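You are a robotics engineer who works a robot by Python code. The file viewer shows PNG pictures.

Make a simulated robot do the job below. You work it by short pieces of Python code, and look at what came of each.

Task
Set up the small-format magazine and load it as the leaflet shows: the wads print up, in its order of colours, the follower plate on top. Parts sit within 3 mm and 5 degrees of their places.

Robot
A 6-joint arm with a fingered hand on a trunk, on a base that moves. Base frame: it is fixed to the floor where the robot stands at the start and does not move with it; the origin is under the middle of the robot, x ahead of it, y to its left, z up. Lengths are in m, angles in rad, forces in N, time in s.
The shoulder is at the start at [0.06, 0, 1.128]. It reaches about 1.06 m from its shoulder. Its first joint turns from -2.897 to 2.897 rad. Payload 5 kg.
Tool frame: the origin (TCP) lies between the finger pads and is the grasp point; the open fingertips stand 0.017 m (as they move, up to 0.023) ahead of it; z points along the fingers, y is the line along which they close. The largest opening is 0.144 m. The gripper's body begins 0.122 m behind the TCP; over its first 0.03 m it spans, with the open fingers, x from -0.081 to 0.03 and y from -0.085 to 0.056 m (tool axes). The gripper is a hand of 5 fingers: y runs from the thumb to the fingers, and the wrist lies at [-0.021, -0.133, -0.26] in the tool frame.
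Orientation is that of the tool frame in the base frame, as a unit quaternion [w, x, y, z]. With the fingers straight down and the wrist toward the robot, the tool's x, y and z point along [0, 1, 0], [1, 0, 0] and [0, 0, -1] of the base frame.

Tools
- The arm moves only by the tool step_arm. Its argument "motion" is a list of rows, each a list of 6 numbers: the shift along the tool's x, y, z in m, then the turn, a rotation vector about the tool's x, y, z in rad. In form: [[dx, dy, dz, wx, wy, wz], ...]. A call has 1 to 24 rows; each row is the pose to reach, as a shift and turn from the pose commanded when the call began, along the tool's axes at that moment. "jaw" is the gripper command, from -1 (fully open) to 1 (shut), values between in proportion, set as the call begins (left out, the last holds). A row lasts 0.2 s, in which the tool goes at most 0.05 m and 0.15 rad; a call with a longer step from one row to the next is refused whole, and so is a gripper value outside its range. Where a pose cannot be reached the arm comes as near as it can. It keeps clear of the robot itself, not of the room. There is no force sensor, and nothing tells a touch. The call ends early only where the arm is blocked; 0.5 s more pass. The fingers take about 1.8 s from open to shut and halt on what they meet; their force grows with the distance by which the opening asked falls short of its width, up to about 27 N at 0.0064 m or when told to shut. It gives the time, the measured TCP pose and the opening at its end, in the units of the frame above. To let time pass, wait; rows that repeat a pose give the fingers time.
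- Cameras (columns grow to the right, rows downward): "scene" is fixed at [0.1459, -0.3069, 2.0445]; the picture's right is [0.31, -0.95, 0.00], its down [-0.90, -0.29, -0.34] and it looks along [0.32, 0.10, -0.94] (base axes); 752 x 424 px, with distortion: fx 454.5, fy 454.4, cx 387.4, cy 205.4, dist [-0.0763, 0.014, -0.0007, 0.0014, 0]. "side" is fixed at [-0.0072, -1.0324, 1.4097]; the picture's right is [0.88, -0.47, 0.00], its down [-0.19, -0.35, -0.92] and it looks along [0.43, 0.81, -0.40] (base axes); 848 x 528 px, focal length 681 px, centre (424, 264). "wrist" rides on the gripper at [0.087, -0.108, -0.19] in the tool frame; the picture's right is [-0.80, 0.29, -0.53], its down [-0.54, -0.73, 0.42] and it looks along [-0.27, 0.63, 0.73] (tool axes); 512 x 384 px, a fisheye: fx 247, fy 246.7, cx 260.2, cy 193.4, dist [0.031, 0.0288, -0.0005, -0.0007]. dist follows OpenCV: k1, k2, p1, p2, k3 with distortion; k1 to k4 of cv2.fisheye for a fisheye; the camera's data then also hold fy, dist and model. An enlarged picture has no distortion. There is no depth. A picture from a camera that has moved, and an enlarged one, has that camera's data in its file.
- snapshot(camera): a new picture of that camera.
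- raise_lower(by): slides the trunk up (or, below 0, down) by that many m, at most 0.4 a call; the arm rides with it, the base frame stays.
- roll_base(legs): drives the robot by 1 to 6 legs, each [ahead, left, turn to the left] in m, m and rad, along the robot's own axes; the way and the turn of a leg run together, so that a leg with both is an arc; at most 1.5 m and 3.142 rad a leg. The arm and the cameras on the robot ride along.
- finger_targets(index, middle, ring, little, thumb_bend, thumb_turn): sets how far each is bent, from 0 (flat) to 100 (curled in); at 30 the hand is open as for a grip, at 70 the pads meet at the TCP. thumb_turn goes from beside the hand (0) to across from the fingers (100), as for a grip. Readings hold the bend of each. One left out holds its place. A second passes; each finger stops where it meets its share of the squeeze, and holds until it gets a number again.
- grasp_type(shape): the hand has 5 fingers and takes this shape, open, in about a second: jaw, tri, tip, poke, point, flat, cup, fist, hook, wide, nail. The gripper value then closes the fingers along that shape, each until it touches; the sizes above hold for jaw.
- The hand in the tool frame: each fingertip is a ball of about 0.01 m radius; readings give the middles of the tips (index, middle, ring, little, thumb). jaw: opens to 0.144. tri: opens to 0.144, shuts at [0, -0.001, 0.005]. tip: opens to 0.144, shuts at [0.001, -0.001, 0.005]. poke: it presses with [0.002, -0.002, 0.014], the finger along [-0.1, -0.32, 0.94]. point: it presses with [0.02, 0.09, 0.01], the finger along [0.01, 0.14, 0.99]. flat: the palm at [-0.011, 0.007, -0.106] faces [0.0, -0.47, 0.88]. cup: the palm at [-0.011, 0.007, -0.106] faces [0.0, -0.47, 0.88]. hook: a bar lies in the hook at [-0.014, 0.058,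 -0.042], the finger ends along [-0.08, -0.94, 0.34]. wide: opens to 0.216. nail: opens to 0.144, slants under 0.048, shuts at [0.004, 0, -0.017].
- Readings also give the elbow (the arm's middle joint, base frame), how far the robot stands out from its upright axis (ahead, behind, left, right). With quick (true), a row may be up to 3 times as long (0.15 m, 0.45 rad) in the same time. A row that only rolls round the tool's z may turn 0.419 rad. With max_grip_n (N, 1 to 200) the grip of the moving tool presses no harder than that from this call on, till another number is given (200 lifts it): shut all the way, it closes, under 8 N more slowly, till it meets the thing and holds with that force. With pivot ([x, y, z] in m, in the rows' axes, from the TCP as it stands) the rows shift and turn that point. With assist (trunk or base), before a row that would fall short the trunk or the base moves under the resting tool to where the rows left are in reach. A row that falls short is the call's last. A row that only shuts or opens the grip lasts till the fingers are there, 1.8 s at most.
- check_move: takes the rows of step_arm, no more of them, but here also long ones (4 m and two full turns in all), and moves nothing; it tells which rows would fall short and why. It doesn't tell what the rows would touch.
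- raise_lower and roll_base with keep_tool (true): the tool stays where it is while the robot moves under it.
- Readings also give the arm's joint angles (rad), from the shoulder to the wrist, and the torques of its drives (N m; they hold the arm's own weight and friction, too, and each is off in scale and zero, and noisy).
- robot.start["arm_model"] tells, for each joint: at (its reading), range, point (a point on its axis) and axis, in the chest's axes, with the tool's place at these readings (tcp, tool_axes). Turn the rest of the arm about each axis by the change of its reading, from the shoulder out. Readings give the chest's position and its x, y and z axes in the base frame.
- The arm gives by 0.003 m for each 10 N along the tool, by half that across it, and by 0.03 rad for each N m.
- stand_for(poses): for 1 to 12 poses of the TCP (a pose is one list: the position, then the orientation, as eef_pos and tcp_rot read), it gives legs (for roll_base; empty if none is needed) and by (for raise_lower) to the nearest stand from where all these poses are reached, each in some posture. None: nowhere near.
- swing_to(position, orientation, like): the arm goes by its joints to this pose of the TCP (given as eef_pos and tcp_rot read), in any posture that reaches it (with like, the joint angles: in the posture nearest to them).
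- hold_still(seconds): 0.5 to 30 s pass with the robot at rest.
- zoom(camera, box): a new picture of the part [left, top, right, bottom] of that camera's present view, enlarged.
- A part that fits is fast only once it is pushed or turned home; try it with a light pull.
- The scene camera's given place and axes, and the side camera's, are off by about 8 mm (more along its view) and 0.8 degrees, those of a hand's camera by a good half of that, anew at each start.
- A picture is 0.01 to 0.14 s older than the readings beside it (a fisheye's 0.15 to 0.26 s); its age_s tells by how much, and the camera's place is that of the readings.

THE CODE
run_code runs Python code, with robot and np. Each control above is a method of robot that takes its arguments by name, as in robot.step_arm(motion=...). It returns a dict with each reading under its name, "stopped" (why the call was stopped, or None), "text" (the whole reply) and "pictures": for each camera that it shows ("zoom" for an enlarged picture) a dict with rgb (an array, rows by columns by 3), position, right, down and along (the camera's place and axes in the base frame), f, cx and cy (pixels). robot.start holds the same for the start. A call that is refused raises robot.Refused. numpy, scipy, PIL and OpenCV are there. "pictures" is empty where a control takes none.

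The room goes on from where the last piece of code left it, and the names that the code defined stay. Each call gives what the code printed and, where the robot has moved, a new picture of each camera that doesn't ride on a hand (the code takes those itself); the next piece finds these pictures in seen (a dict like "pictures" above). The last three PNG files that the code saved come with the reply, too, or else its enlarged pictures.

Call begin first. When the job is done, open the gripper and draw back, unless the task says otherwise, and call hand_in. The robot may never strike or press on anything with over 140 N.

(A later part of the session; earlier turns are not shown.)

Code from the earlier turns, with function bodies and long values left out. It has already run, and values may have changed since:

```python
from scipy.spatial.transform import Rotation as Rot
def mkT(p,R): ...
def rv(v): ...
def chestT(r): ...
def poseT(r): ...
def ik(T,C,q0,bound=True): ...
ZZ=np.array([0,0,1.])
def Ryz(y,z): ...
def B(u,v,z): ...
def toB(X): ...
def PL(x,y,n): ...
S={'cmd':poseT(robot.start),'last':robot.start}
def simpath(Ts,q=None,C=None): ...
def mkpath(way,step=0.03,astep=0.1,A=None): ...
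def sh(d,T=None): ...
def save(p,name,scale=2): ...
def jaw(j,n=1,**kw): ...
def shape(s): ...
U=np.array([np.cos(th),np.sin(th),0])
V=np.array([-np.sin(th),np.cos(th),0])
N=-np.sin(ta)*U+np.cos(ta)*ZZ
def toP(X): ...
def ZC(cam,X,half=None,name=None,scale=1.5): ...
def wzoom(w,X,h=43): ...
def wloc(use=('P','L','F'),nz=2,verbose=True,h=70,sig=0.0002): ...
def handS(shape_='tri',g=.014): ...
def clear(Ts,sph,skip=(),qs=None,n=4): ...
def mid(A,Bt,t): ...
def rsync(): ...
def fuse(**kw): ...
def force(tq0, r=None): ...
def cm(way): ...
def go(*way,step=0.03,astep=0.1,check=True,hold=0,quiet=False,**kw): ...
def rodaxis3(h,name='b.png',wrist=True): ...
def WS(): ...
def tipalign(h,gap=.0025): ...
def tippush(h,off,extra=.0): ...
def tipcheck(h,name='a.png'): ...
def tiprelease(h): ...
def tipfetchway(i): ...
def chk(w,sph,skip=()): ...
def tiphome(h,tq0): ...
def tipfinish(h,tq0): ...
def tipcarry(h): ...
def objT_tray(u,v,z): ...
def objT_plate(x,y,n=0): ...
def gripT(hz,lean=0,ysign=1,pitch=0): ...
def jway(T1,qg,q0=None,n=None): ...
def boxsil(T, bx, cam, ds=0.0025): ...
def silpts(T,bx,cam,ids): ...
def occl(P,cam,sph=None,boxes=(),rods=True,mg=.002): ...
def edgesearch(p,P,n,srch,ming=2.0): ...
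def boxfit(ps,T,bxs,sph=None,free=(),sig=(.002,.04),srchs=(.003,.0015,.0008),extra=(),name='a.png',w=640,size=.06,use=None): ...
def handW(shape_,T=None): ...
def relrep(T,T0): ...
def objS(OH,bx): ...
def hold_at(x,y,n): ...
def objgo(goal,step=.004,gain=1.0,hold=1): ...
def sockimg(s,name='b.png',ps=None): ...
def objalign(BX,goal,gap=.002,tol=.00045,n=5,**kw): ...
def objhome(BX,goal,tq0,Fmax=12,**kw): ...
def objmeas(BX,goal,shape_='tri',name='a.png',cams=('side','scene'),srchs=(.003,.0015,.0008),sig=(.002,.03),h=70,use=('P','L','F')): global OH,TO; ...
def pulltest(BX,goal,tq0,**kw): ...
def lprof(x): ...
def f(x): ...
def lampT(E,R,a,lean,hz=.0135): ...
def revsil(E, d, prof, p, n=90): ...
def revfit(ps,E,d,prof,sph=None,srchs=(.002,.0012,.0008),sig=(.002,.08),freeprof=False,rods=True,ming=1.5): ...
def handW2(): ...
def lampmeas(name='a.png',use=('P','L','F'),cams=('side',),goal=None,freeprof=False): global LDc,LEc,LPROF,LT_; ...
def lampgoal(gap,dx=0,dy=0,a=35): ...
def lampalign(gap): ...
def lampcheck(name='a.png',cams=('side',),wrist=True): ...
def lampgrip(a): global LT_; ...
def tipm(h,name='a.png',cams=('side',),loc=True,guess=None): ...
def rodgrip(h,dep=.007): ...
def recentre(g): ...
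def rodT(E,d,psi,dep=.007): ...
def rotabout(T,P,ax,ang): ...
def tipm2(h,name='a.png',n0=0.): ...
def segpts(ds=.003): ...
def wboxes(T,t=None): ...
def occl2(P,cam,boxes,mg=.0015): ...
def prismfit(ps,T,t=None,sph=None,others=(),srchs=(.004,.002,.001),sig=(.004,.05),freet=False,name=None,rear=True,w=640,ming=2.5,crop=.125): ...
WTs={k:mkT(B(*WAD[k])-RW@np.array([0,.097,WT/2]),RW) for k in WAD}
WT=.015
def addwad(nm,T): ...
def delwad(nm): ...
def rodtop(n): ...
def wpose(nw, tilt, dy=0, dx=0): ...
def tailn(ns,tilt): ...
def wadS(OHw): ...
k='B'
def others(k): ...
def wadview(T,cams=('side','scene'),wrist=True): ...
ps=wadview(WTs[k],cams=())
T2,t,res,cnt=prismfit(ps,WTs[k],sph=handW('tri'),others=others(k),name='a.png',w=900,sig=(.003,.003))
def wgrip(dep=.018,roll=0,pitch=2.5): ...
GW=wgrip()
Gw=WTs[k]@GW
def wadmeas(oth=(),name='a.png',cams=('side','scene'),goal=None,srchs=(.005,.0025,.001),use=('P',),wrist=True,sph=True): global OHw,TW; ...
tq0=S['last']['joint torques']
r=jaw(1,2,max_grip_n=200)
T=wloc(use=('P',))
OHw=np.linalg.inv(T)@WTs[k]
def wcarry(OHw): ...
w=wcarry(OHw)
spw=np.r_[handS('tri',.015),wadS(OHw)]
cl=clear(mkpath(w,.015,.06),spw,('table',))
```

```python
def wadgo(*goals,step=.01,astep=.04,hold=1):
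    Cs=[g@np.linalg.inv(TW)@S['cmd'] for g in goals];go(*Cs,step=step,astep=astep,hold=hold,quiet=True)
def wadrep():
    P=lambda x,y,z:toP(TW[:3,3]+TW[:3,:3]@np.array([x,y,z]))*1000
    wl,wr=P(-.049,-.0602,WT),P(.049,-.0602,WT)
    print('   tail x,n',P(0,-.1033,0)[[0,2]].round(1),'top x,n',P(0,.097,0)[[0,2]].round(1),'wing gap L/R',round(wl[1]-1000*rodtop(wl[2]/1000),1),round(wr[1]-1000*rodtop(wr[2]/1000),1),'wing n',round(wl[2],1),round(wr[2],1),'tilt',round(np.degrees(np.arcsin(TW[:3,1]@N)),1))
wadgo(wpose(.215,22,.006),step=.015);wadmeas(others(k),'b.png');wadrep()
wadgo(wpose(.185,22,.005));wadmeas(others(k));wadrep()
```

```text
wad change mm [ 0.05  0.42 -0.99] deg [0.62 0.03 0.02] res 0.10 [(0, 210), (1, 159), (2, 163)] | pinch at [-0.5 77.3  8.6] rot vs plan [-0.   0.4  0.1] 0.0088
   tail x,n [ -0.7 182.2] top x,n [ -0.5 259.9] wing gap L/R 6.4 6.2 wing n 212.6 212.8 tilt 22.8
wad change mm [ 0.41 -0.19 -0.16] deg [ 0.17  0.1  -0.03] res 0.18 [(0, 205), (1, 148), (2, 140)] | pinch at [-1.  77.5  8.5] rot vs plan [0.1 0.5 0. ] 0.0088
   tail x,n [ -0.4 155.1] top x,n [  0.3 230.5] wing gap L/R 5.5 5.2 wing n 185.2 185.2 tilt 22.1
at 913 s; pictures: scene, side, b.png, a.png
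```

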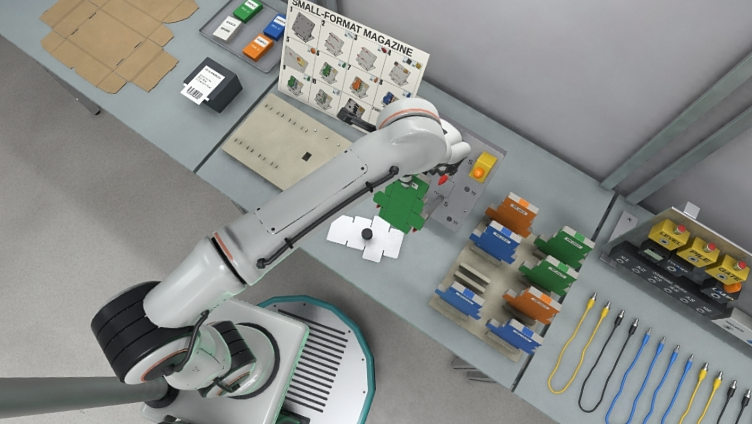

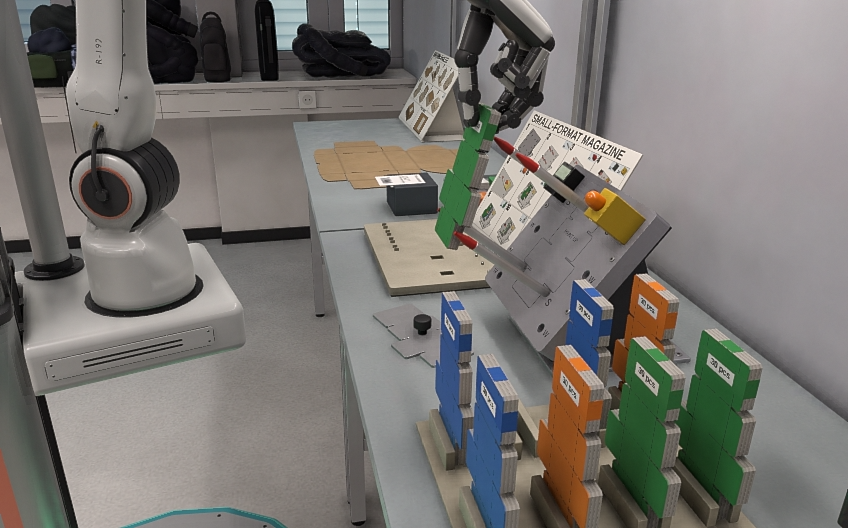

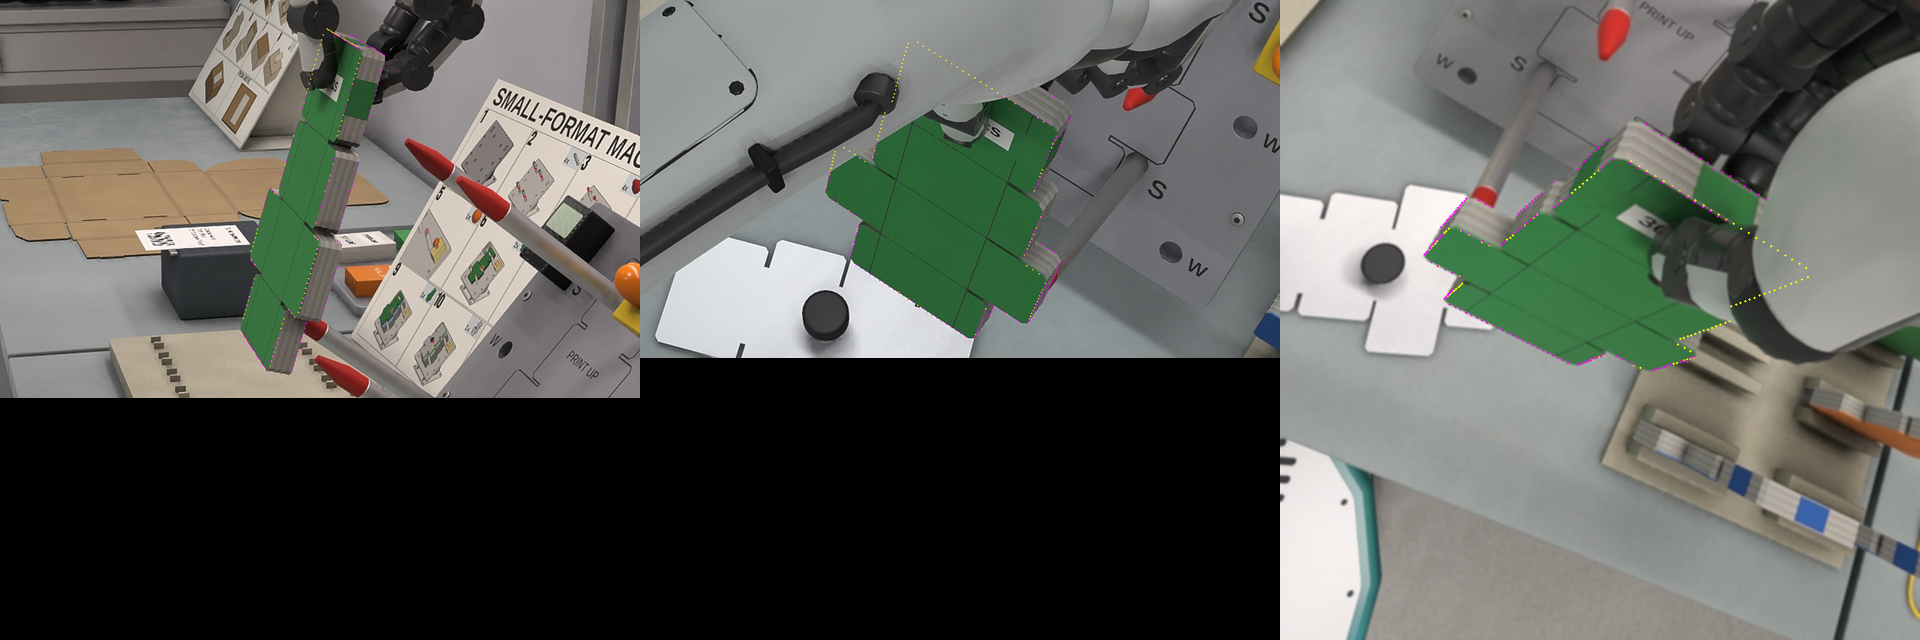

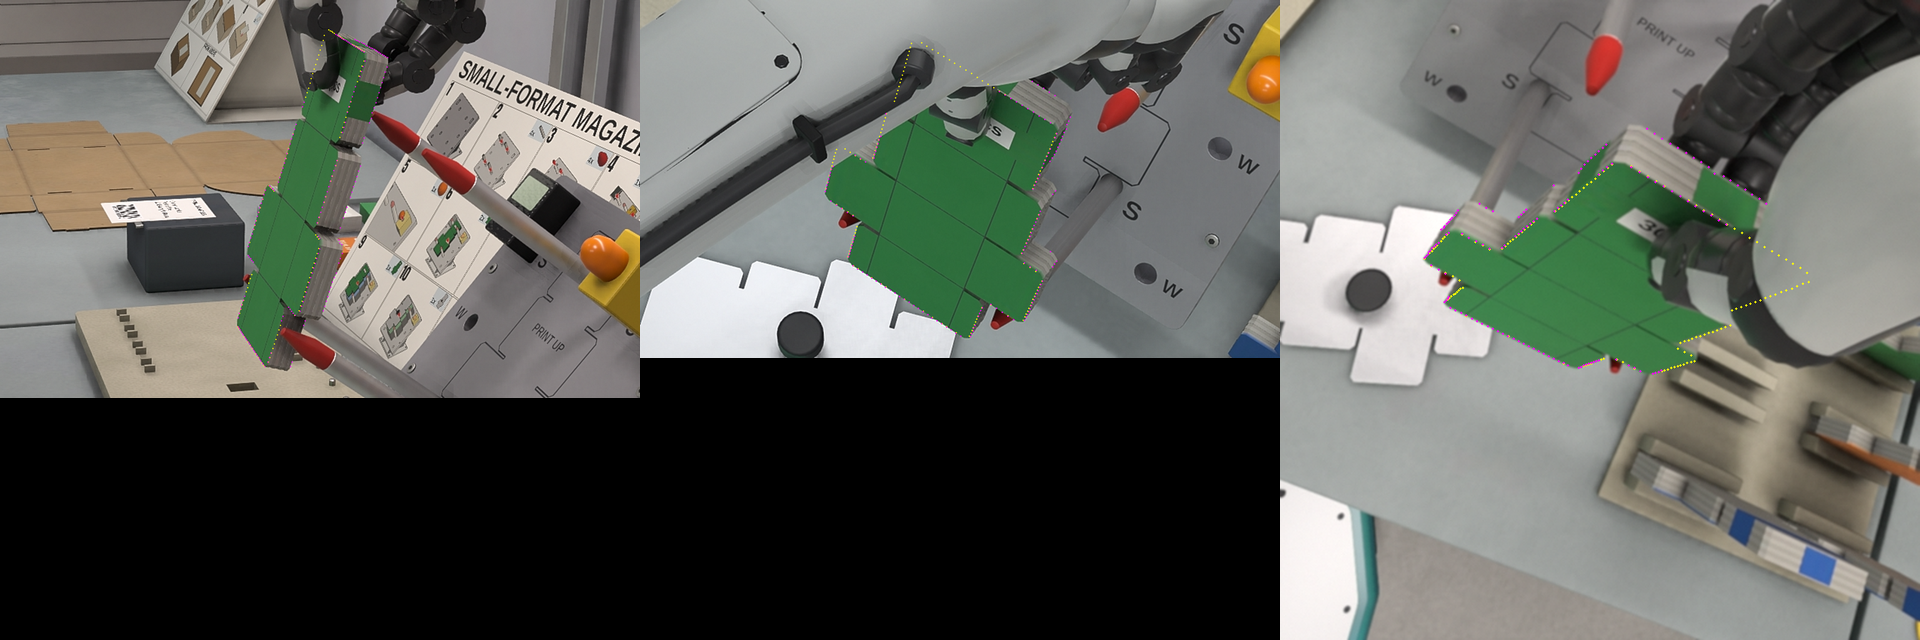

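```python
wadgo(wpose(.125,22,.004,.0003),step=.008);wadmeas(others(k),'b.png');wadrep()
wadgo(wpose(tailn(0,20)+.008,20,.003),step=.008);wadmeas(others(k));wadrep()
T=S['T'];print(clear([T],handS('tri',.012)))
```

```text
wad change mm [-0.25 -0.02 -0.2 ] deg [ 0.09 -0.03  0.05] res 0.08 [(0, 186), (1, 153), (2, 130)] | pinch at [-0.7 77.5  8.6] rot vs plan [0.2 0.5 0.1] 0.0088
   tail x,n [-0.  94.5] top x,n [ -0.1 169.8] wing gap L/R 4.4 4.7 wing n 125.0 124.2 tilt 22.1
wad change mm [-0.83 -0.15 -0.72] deg [ 0.56  1.04 -0.37] res 0.08 [(0, 165), (1, 134), (2, 82)] | pinch at [-0.5 77.7  8.6] rot vs plan [ 0.8  1.6 -0.3] 0.0085
   tail x,n [-0.8  4.8] top x,n [-0.3 75.1] wing gap L/R 3.3 3.4 wing n 34.5 33.4 tilt 20.5
[('Rul', np.float64(19.4), 0, [0.012, 0.016, 0.006]), ('Rur', np.float64(20.3), 0, [-0.012, 0.016, 0.006]), ('plate', np.float64(33.2), 0, [0.013, 0.047, -0.029]), ('Tul', np.float64(40.0), 0, [0.0, -0.04, -0.028])]
at 919 s; pictures: scene, side, b.png, a.png
```

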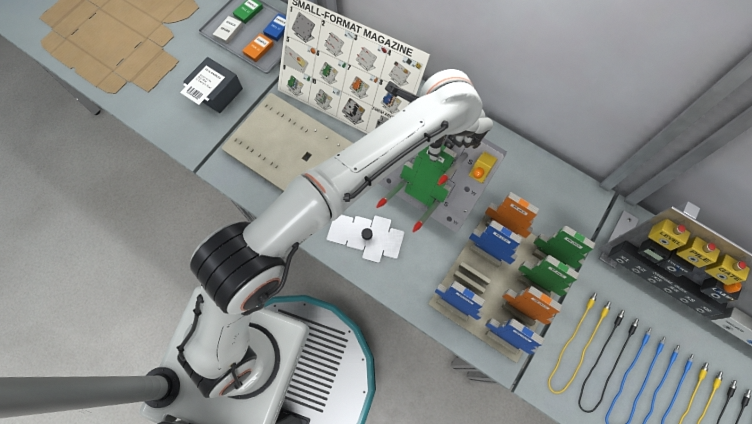

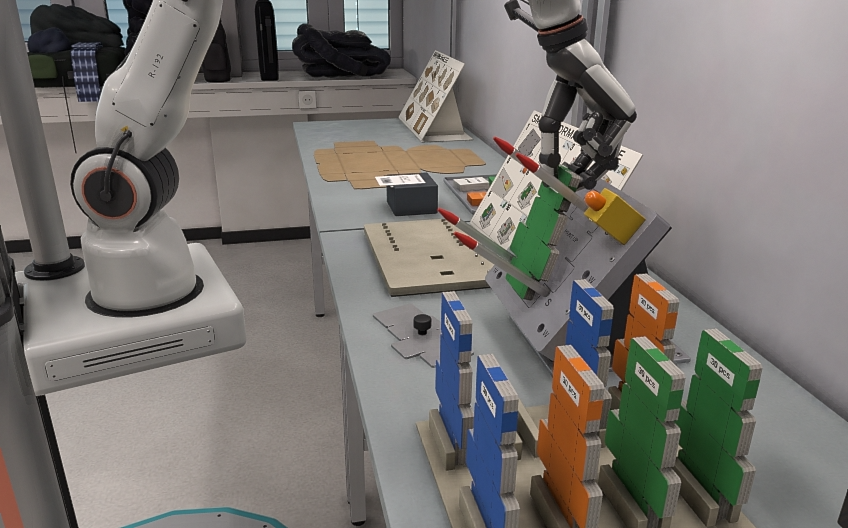

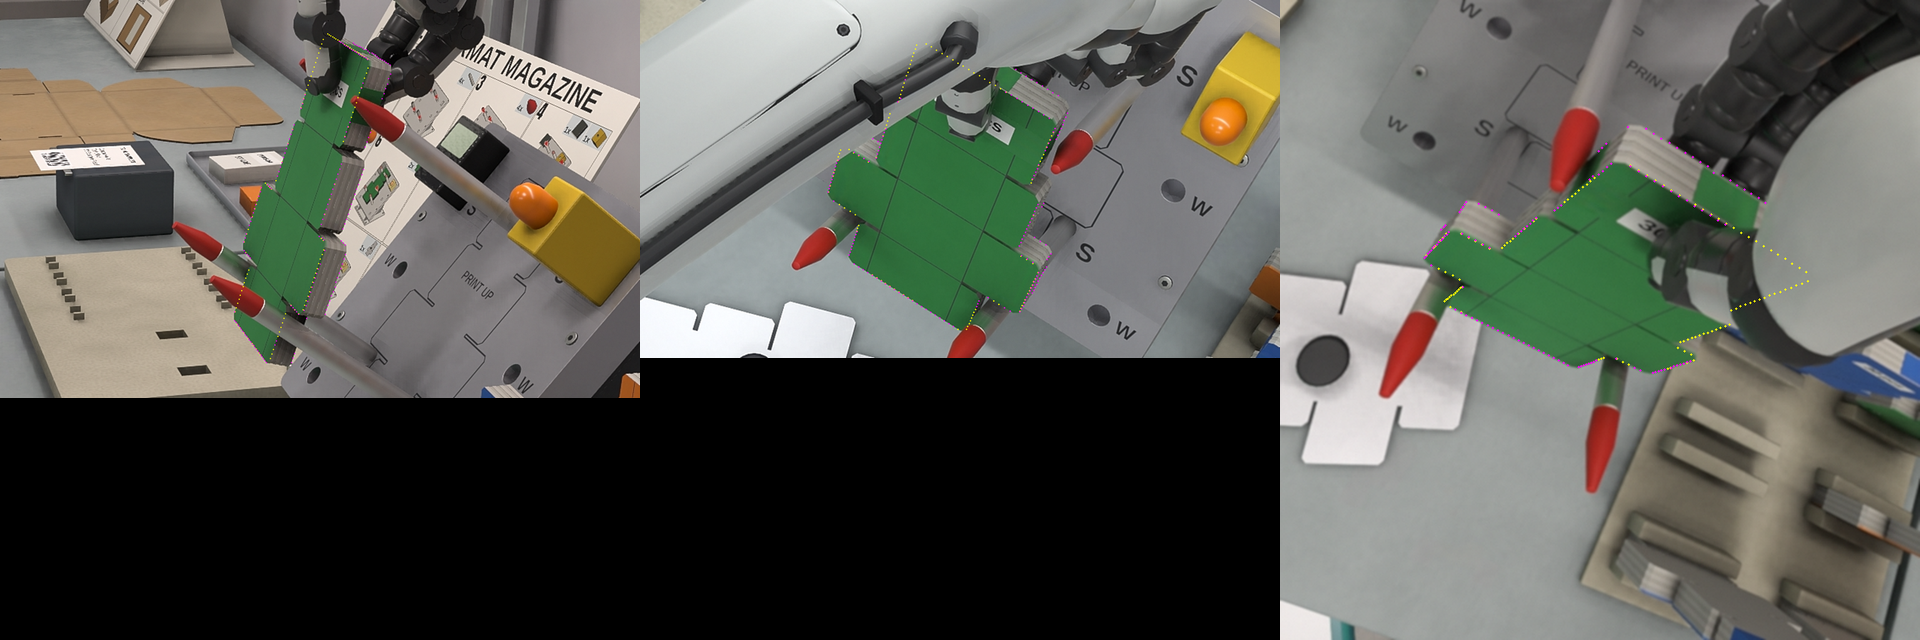

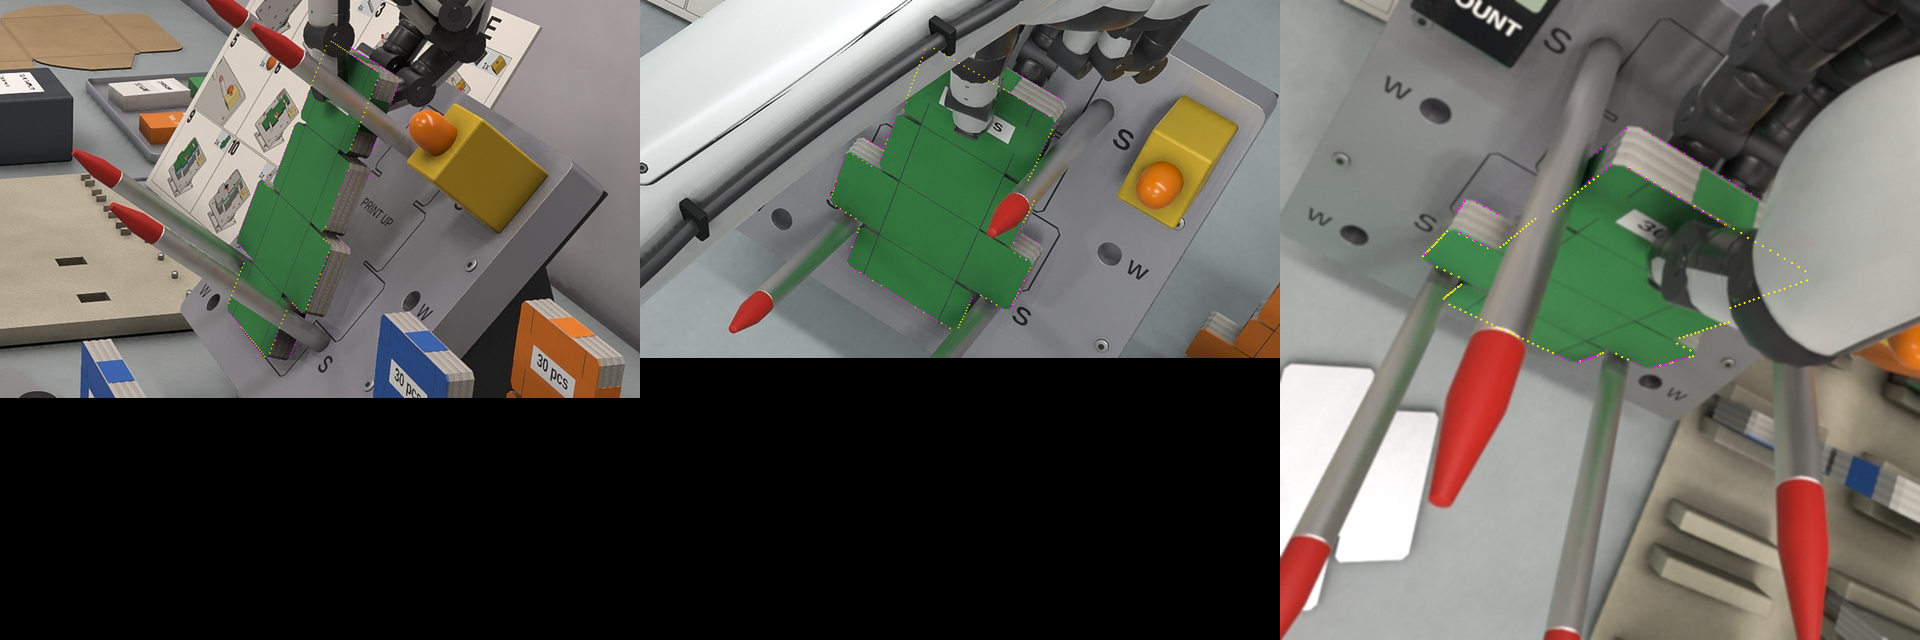

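```python
ns=0.0
wadgo(wpose(tailn(ns,17)+.001,17,.0005,.0002),step=.003,astep=.02);wadmeas(others(k));wadrep()
def ballpose(y,n,pitch,g=.028,x=0):
    R=rv(V*np.radians(pitch))@Ryz(U,-ZZ);return mkT(PL(x,y,n)-R@np.array([0,g/2+.01,.006]),R)
T=S['T'];bc=toP(T[:3,3]+T[:3,:3]@np.array([0,.0135,.0055]));pitch0=np.degrees(np.arcsin(-T[:3,1]@ZZ));print(bc.round(4),pitch0)
def wrelease(ns,bc,pitch0):
    return [ballpose(bc[1]+.001,bc[2]-.002,pitch0),ballpose(.083,ns+.033,10),ballpose(.092,ns+.019,2),ballpose(.104,max(ns+.010,.0165),0),ballpose(.118,max(ns+.008,.0165),0),ballpose(.15,ns+.035,0)]
w=wrelease(ns,bc,pitch0);chk(w,handS('tri',.028))
for T_ in w: print([(c[0],float(c[1]),c[3]) for c in clear([T_],handS('tri',.028),n=2)])
```

```text
wad change mm [ 0.    0.12 -0.39] deg [ 0.34  0.19 -0.04] res 0.10 [(0, 152), (1, 135), (2, 81)] | pinch at [-0.6 77.7  8.5] rot vs plan [ 1.1  1.7 -0.3] 0.0085
   tail x,n [0.2 2.4] top x,n [ 0.8 60.9] wing gap L/R 1.3 1.2 wing n 29.7 29.0 tilt 17.0
[0.0006 0.0781 0.049 ] 19.63939422137148
reach True 12 12 [ 0.52  0.31  0.    1.42 -0.03  0.92 -0.6 ] min|q6| 0.78 max|q6| 1.35 min q4 1.25
    ('plate', np.float64(1.7), 6, [0.012, 0.045, -0.012])
    ('Rur', np.float64(19.7), 0, [-0.012, 0.024, 0.006])
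    ('Rul', np.float64(19.7), 0, [0.012, 0.024, 0.006])
    ('yellowP', np.float64(37.1), 3, [-0.059, 0.012, -0.066])
q2min 0.29 q7 -0.64 -0.59
[('Rur', 19.7, [-0.012, 0.024, 0.006]), ('Rul', 19.7, [0.012, 0.024, 0.006])]
[('plate', 11.4, [-0.012, 0.045, -0.012]), ('Rul', 21.0, [0.012, 0.024, 0.006])]
[('plate', 1.7, [0.012, 0.045, -0.012]), ('Rur', 25.3, [-0.012, 0.024, 0.006])]
[('plate', 3.2, [0.012, 0.038, -0.006]), ('Rul', 30.5, [0.0, -0.024, 0.004])]
[('plate', 5.3, [0.012, 0.024, 0.006]), ('Rul', 35.1, [0.0, -0.024, 0.004])]
[('plate', 38.0, [0.012, 0.024, 0.006]), ('Rul', 55.2, [0.0, -0.024, 0.004])]
at 921 s; pictures: scene, side, a.png
```

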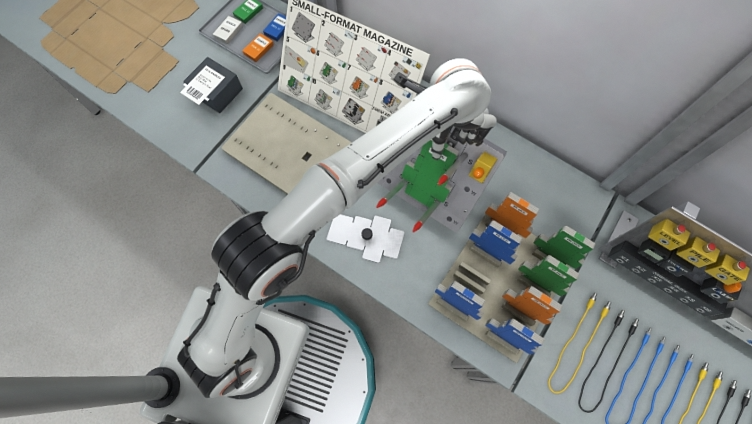

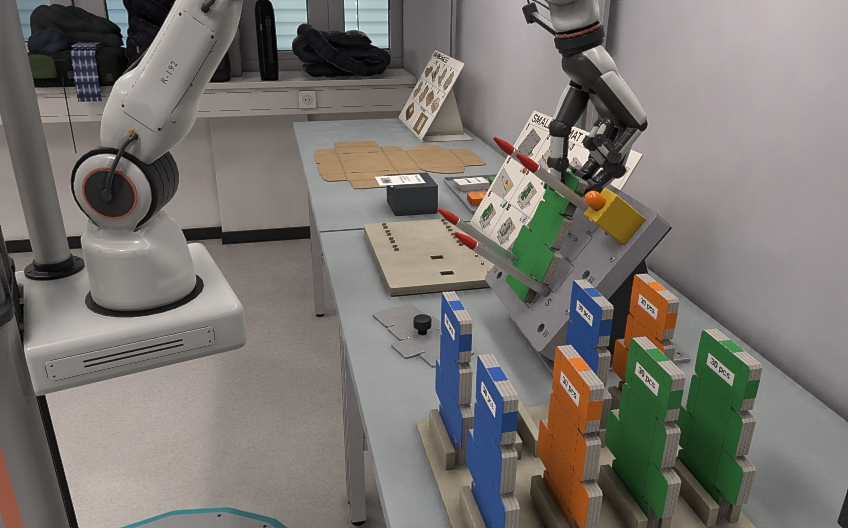

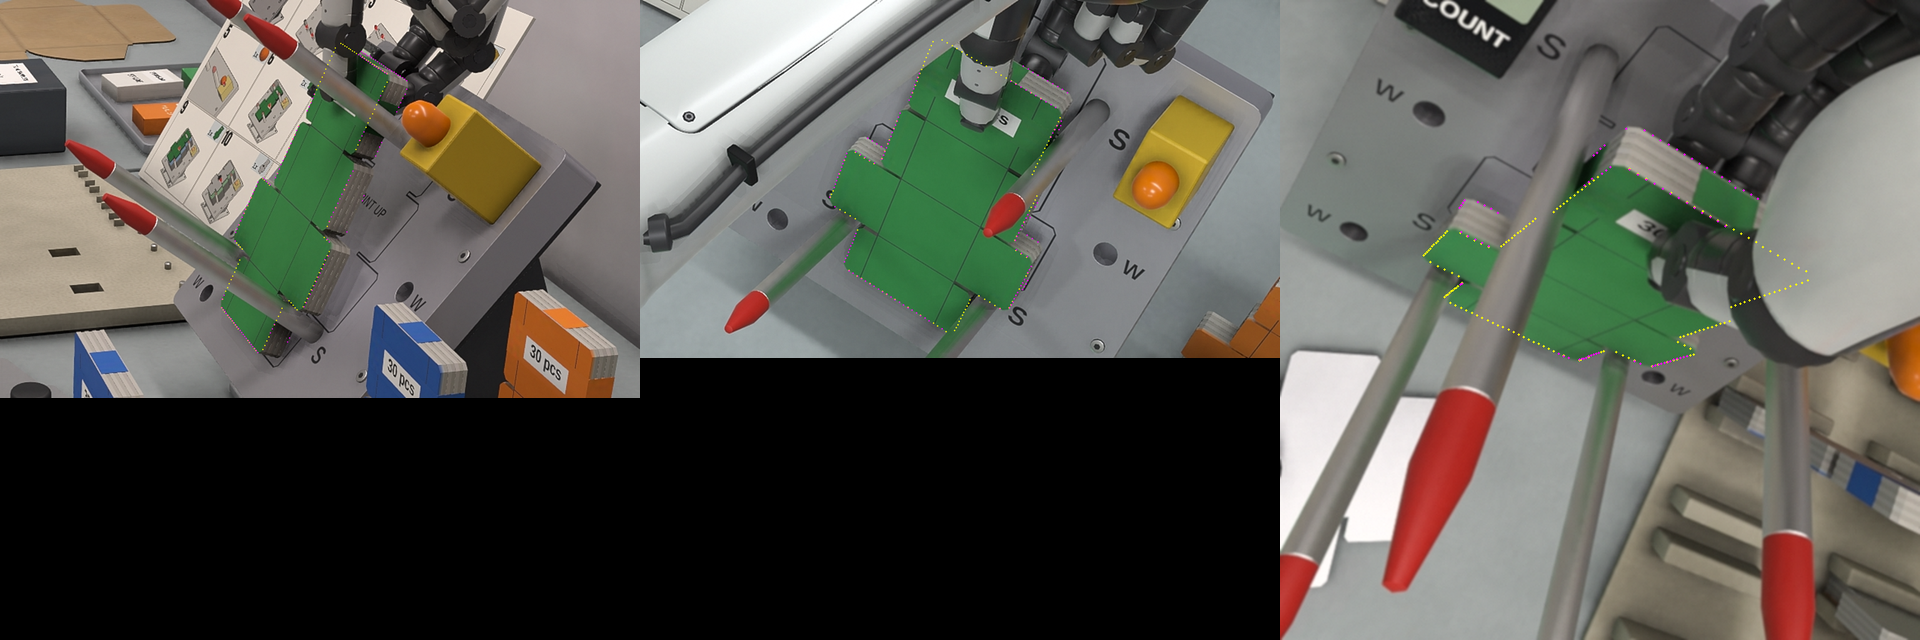

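```python
def wrelease(ns):
    return [ballpose(.083,ns+.033,9),ballpose(.091,ns+.021,-3),ballpose(.103,max(ns+.011,.018),-5),ballpose(.118,max(ns+.008,.018),-5),ballpose(.15,ns+.04,0)]
w=wrelease(ns)
for T_ in w: print([(c[0],float(c[1])) for c in clear([T_],handS('tri',.028),n=2)])
wadgo(wpose(tailn(ns,17),17,0,.0002),step=.002,astep=.02)
jaw(.6,2);print(S['last']['opening']);fuse(use=('P',),verbose=False)
go(*w[:2],step=.004,astep=.035,hold=1,quiet=True)
def wadfree(T0,name='a.png',cams=('side','scene'),wrist=True,tilts=(0,3,6,9),ns=None,oth=None):
    global TW
    if wrist: wloc(use=('P',),verbose=False)
    ps=wadview(T0,cams,wrist);hw=handW('tri',S['T'] if wrist else poseT(S['last']));best=None;oth=others(None) if oth is None else oth
    for T1 in ([T0] if ns is None else [wpose(tailn(ns,tl),tl) for tl in tilts]):
        T2,t,res,cnt=prismfit(ps,T1,sph=hw,others=oth,srchs=(.003,.0015),sig=(.004,.05));T2,t,res,cnt=prismfit(ps,T2,sph=hw,others=oth,srchs=(.0008,));sc=sum(c[1] for c in cnt)/(1+2*res)
        if best is None or sc>best[0]: best=(sc,T2)
    TW,t,res,cnt=prismfit(ps,best[1],sph=hw,others=oth,srchs=(.001,),name=name);print('res %.2f'%res,cnt);wadrep();S['ops']=ps
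wadfree(wpose(tailn(ns,9),9),ns=ns,tilts=(6,8,10,12))
```

```text
[('plate', 11.9), ('Rul', 21.0)]
[('plate', 5.8), ('Rur', 24.8)]
[('plate', 5.5), ('Rur', 29.8)]
[('plate', 6.7), ('Rur', 33.7)]
[('plate', 41.7), ('Rul', 55.3)]
0.031
res 0.09 [(0, 160), (1, 54), (2, 83)]
   tail x,n [-0.8  0.2] top x,n [ 0.1 29.2] wing gap L/R 0.4 -0.0 wing n 21.2 21.3 tilt 8.4
at 927 s; pictures: scene, side, a.png
```

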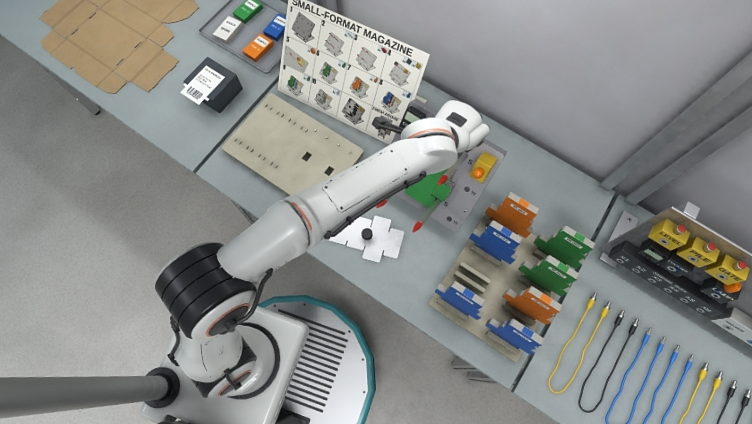

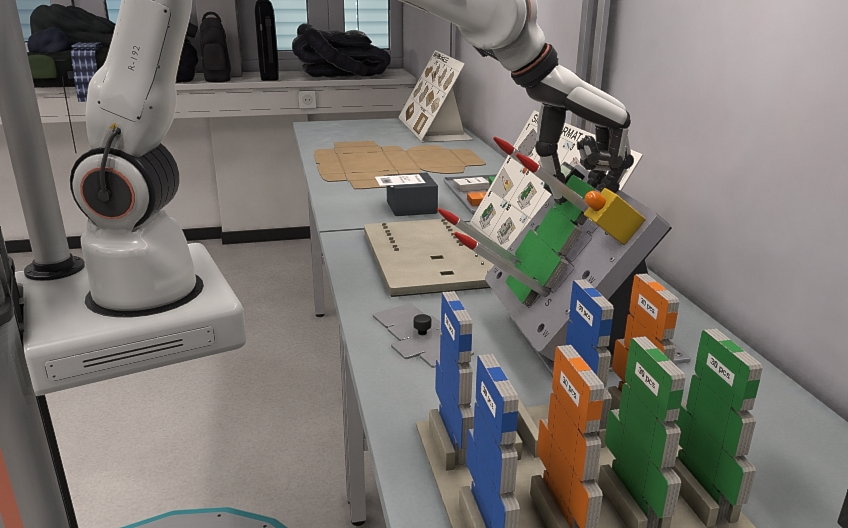

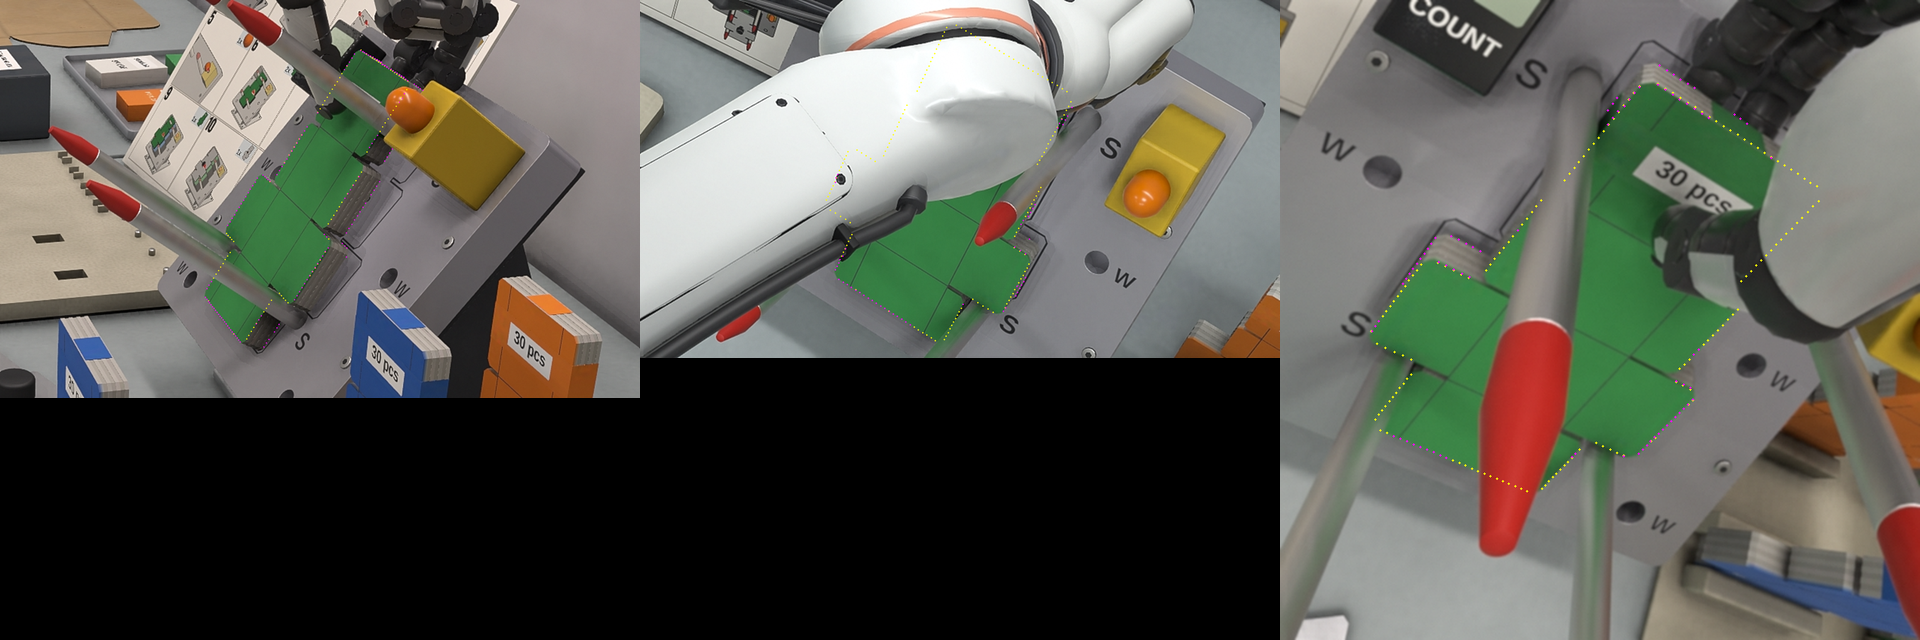

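```python
go(*w[2:4],step=.003,astep=.035,quiet=True);go(w[4],ballpose(.13,.13,10),step=.015,hold=1,quiet=True)
wadfree(objT_plate(0,0,ns),ns=ns,tilts=(0,2));print(relrep(TW,objT_plate(0,0,ns)))
```

```text
res 0.09 [(0, 152), (1, 82), (2, 34)]
   tail x,n [1.  0.7] top x,n [0.6 0.4] wing gap L/R 0.6 0.8 wing n 15.7 15.6 tilt -0.1
mm [0.78 0.04 0.57] deg [-0.09  0.02  0.13]
at 932 s; pictures: scene, side, a.png
```

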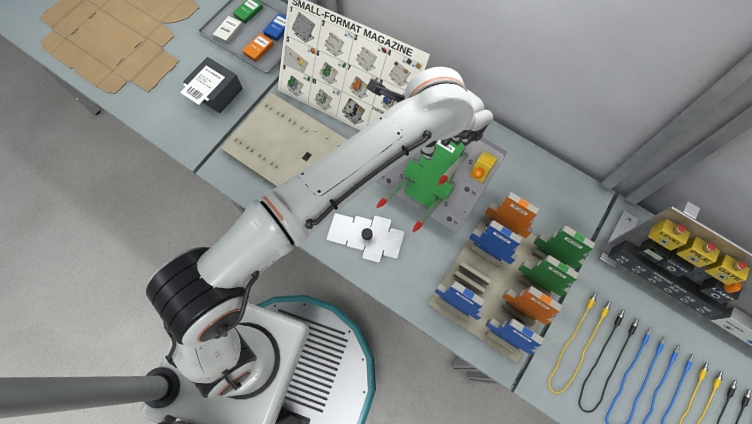

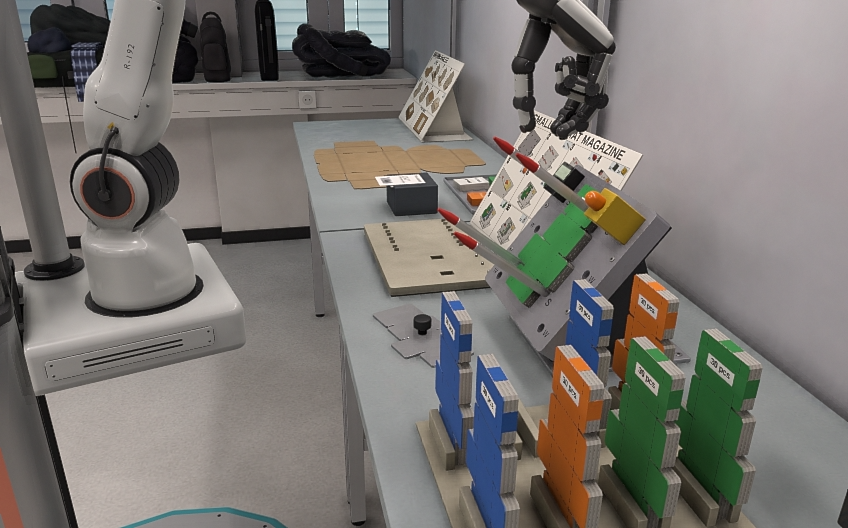

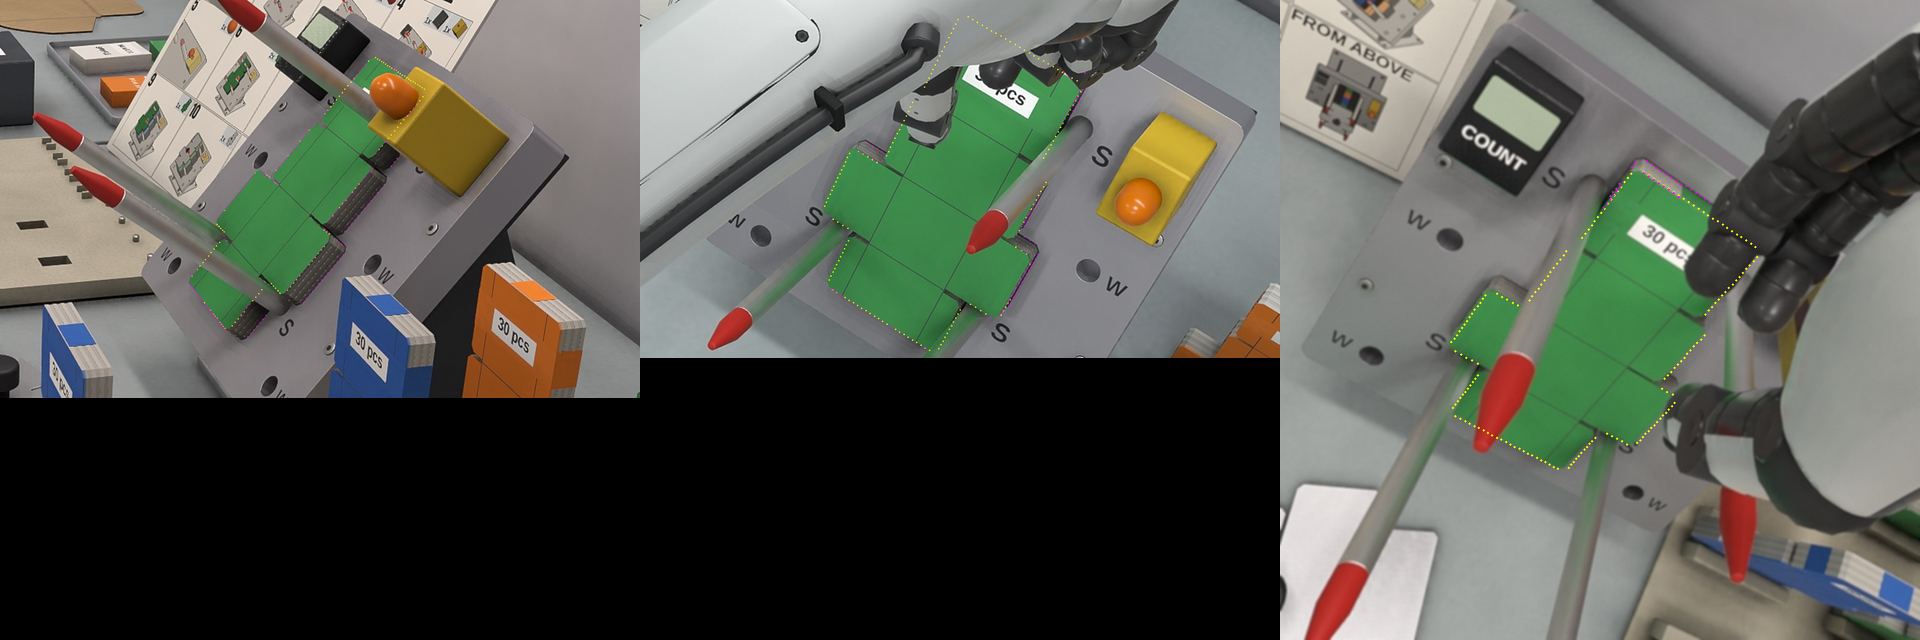

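```python
STACK=[TW.copy()];addwad('stk0',TW)
prismfit.__defaults__=tuple(1.6 if (isinstance(v,float) and v==2.5) else v for v in prismfit.__defaults__)
def safe(w,sph,skip=(),lim=.006,A=None,q=None):
    Ts=mkpath(w,.015,.06,A);ok,i,q_,e,qs=simpath(Ts,q);cl=clear(Ts[:len(qs)],sph,skip,qs,n=3);qs=np.array(qs)
    print('reach',ok,i,len(Ts),'q2min %.2f q4min %.2f q6 %.2f..%.2f'%(qs[:,1].min(),qs[:,3].min(),qs[:,5].min(),qs[:,5].max()),[(c[0],float(c[1]),c[2]) for c in cl])
    return ok and cl[0][1]>lim*1000 and qs[:,1].min()>-.43,q_
def wfetch(k,G):
    Gw=WTs[k]@G;c=toB(Gw[:3,3]);R=Gw[:3,:3]
    return [mkT(B(min(c[0],.6),-.25,1.22),mid(S['cmd'],Gw,.7)[:3,:3]),mkT(B(min(c[0],.66),c[1]+.02,1.14),R),sh(ZZ*.04,Gw)]
def wcarry(OHw,C,du=0,roll=0):
    iv=np.linalg.inv(OHw);up=sh(ZZ*(1.262-C[2,3])+U*du,C);up[:3,:3]=rv(-U*np.radians(roll))@up[:3,:3];c=toB(up[:3,3])
    return [up,mkT(B(min(c[0],.50),max(c[1],-.3)+.05,1.272),C[:3,:3]),sh(ZZ*.012,wpose(.228,34,.004)@iv),wpose(.215,22,.006)@iv]
k='G';w=wfetch(k,GW);ok,q0_=safe(w+[WTs[k]@GW],handS('tri',.036),('wad'+k,))
OH0=np.linalg.inv(GW);spw=np.r_[handS('tri',.015),wadS(OH0)];C=sh(ZZ*.052,WTs[k]@GW)
for du,roll in ((0,0),(-.025,0),(-.015,6),(0,8)):
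    print(du,roll,end=' ');safe(wcarry(OH0,C,du,roll),spw,('wad'+k,'table'),A=C,q=ik(C,chestT(S['last']),q0_)[0])
```

```text
reach True 34 34 q2min 0.14 q4min 1.04 q6 1.08..1.26 [('wadH0', 15.4, 33), ('wadF0', 17.5, 33), ('Tur', 19.5, 3)]
0 0 reach False 11 44 q2min 0.68 q4min 0.42 q6 1.22..1.71 [('wadC2', 31.0, 0), ('wadC1', 37.2, 0), ('wadC0', 45.0, 0)]
-0.025 0 reach True 43 43 q2min -0.32 q4min 0.55 q6 1.22..1.69 [('Tlr', 12.2, 32), ('Tll', 14.8, 42), ('wadF0', 28.1, 17)]
-0.015 6 reach True 43 43 q2min -0.32 q4min 0.70 q6 1.21..1.52 [('Tlr', 12.2, 32), ('Tll', 14.8, 42), ('wadF0', 31.0, 18)]
0 8 reach True 44 44 q2min -0.32 q4min 0.67 q6 1.21..1.49 [('Tlr', 12.2, 33), ('Tll', 14.8, 43), ('wadC2', 31.8, 0)]
at 932 s; pictures: none, as the robot has not moved
```

```python
def wcarry(OHw,C,du=0,roll=0):
    iv=np.linalg.inv(OHw);up=sh(ZZ*(1.262-C[2,3])+U*du,C);up[:3,:3]=rv(-U*np.radians(roll))@up[:3,:3];c=toB(up[:3,3])
    return [up,mkT(B(min(c[0],.485),max(c[1],-.3)+.06,1.278),C[:3,:3]),sh(ZZ*.016,wpose(.228,34,.004)@iv),wpose(.215,22,.006)@iv]
def wfetch(k,G):
    Gw=WTs[k]@G;c=toB(Gw[:3,3]);R=Gw[:3,:3]
    return [sh(ZZ*.025),mkT(B(min(c[0],.6),-.25,1.24),mid(S['cmd'],Gw,.7)[:3,:3]),mkT(B(min(c[0],.66),c[1]+.02,1.14),R),sh(ZZ*.04,Gw)]
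def wadpick(k,G=None):
    global OHw
    G=GW if G is None else G;Gw=WTs[k]@G;w=wfetch(k,G);ok,_=safe(w+[Gw],handS('tri',.036),('wad'+k,));assert ok
    go(*w[:-1],step=.035,astep=.12,quiet=True,jaw=.5);go(w[-1],step=.02,hold=1,quiet=True)
    fuse(use=('P',));T2,t,res,cnt=prismfit(wadview(WTs[k],cams=('side',)),WTs[k],sph=handW('tri'),others=others(k),sig=(.003,.01));print('in rack',relrep(T2,WTs[k]),round(res,2),cnt)
    assert np.linalg.norm(T2[:3,3]-WTs[k][:3,3])<.003
    go(sh(ZZ*.006,Gw),step=.008,hold=1,quiet=True);fuse(use=('P',),verbose=False);go(Gw,step=.003,hold=1,quiet=True)
    r=jaw(1,2,max_grip_n=200);T=wloc(use=('P',),verbose=False);OHw=np.linalg.inv(T)@WTs[k];assert .005<r['opening']<.016
    go(sh(ZZ*.012),step=.003,hold=1,quiet=True);wadmeas(others(k),None,cams=('side',),goal=WTs[k])
    assert 9<(TW[2,3]-WTs[k][2,3])*1000<16
    go(sh(ZZ*.04),step=.006,hold=1,quiet=True);wadmeas(others(k),'b.png',cams=('side',),goal=WTs[k])
    assert 47<(TW[2,3]-WTs[k][2,3])*1000<57
    delwad('wad'+k);WTs.pop(k)
def wadbring(du=0,roll=0):
    w=wcarry(OHw,S['cmd'],du,roll);ok,_=safe(w,np.r_[handS('tri',.015),wadS(OHw)],('table',));assert ok
    go(w[0],step=.02,quiet=True);go(*w[1:3],step=.025,astep=.06,quiet=True);go(w[3],step=.015,astep=.04,hold=1,quiet=True);wadmeas(others(None));wadrep()
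wadpick('G');wadbring(-.015,6)
```

```text
reach True 37 37 q2min 0.14 q4min 1.04 q6 1.08..1.35 [('wadH0', 15.4, 36), ('wadF0', 17.5, 36), ('Tur', 42.0, 5)]
wloc n=3 res=0.06 true B [ 0.6311 -0.472   1.0807] true-cmd mm [-0.1  1.6 -0.4] deg [-0.05 -0.14  0.36]
in rack mm [-0.29 -0.14 -0.23] deg [ 0.07  0.09 -0.04] 0.11 [(0, 173), (1, 149)]
wad change mm [-0.2  -0.1   0.15] deg [ 0.04 -0.45 -0.65] res 0.13 [(0, 191), (1, 169)] | pinch at [ 0.1 79.   7.9] rot vs plan [ 0.4 -0.4 -0.8] 0.0089
   to goal mm [-0.18 12.34  0.57] deg [ 0.05 -0.53 -0.62]
wad change mm [-0.39  0.37  0.95] deg [-0.56  0.49 -0.12] res 0.14 [(0, 187), (1, 194)] | pinch at [ 0.2 78.6  7.7] rot vs plan [-0.2  0.1 -0.9] 0.0085
   to goal mm [-0.75 53.09  1.3 ] deg [-0.51  0.01 -0.78]
reach True 44 44 q2min -0.32 q4min 0.69 q6 1.21..1.52 [('Tlr', 14.8, 43), ('Tll', 14.8, 43), ('wadC2', 30.7, 0)]
wad change mm [ 0.84  0.44 -0.99] deg [ 0.33  0.11 -0.32] res 0.11 [(0, 224), (1, 191), (2, 178)] | pinch at [-1.  78.2  8.3] rot vs plan [ 0.2  0.2 -1.2] 0.009
   tail x,n [  1.  183.5] top x,n [  2.1 259.6] wing gap L/R 6.7 6.1 wing n 213.7 213.7 tilt 22.3
at 956 s; pictures: scene, side, b.png, a.png
```

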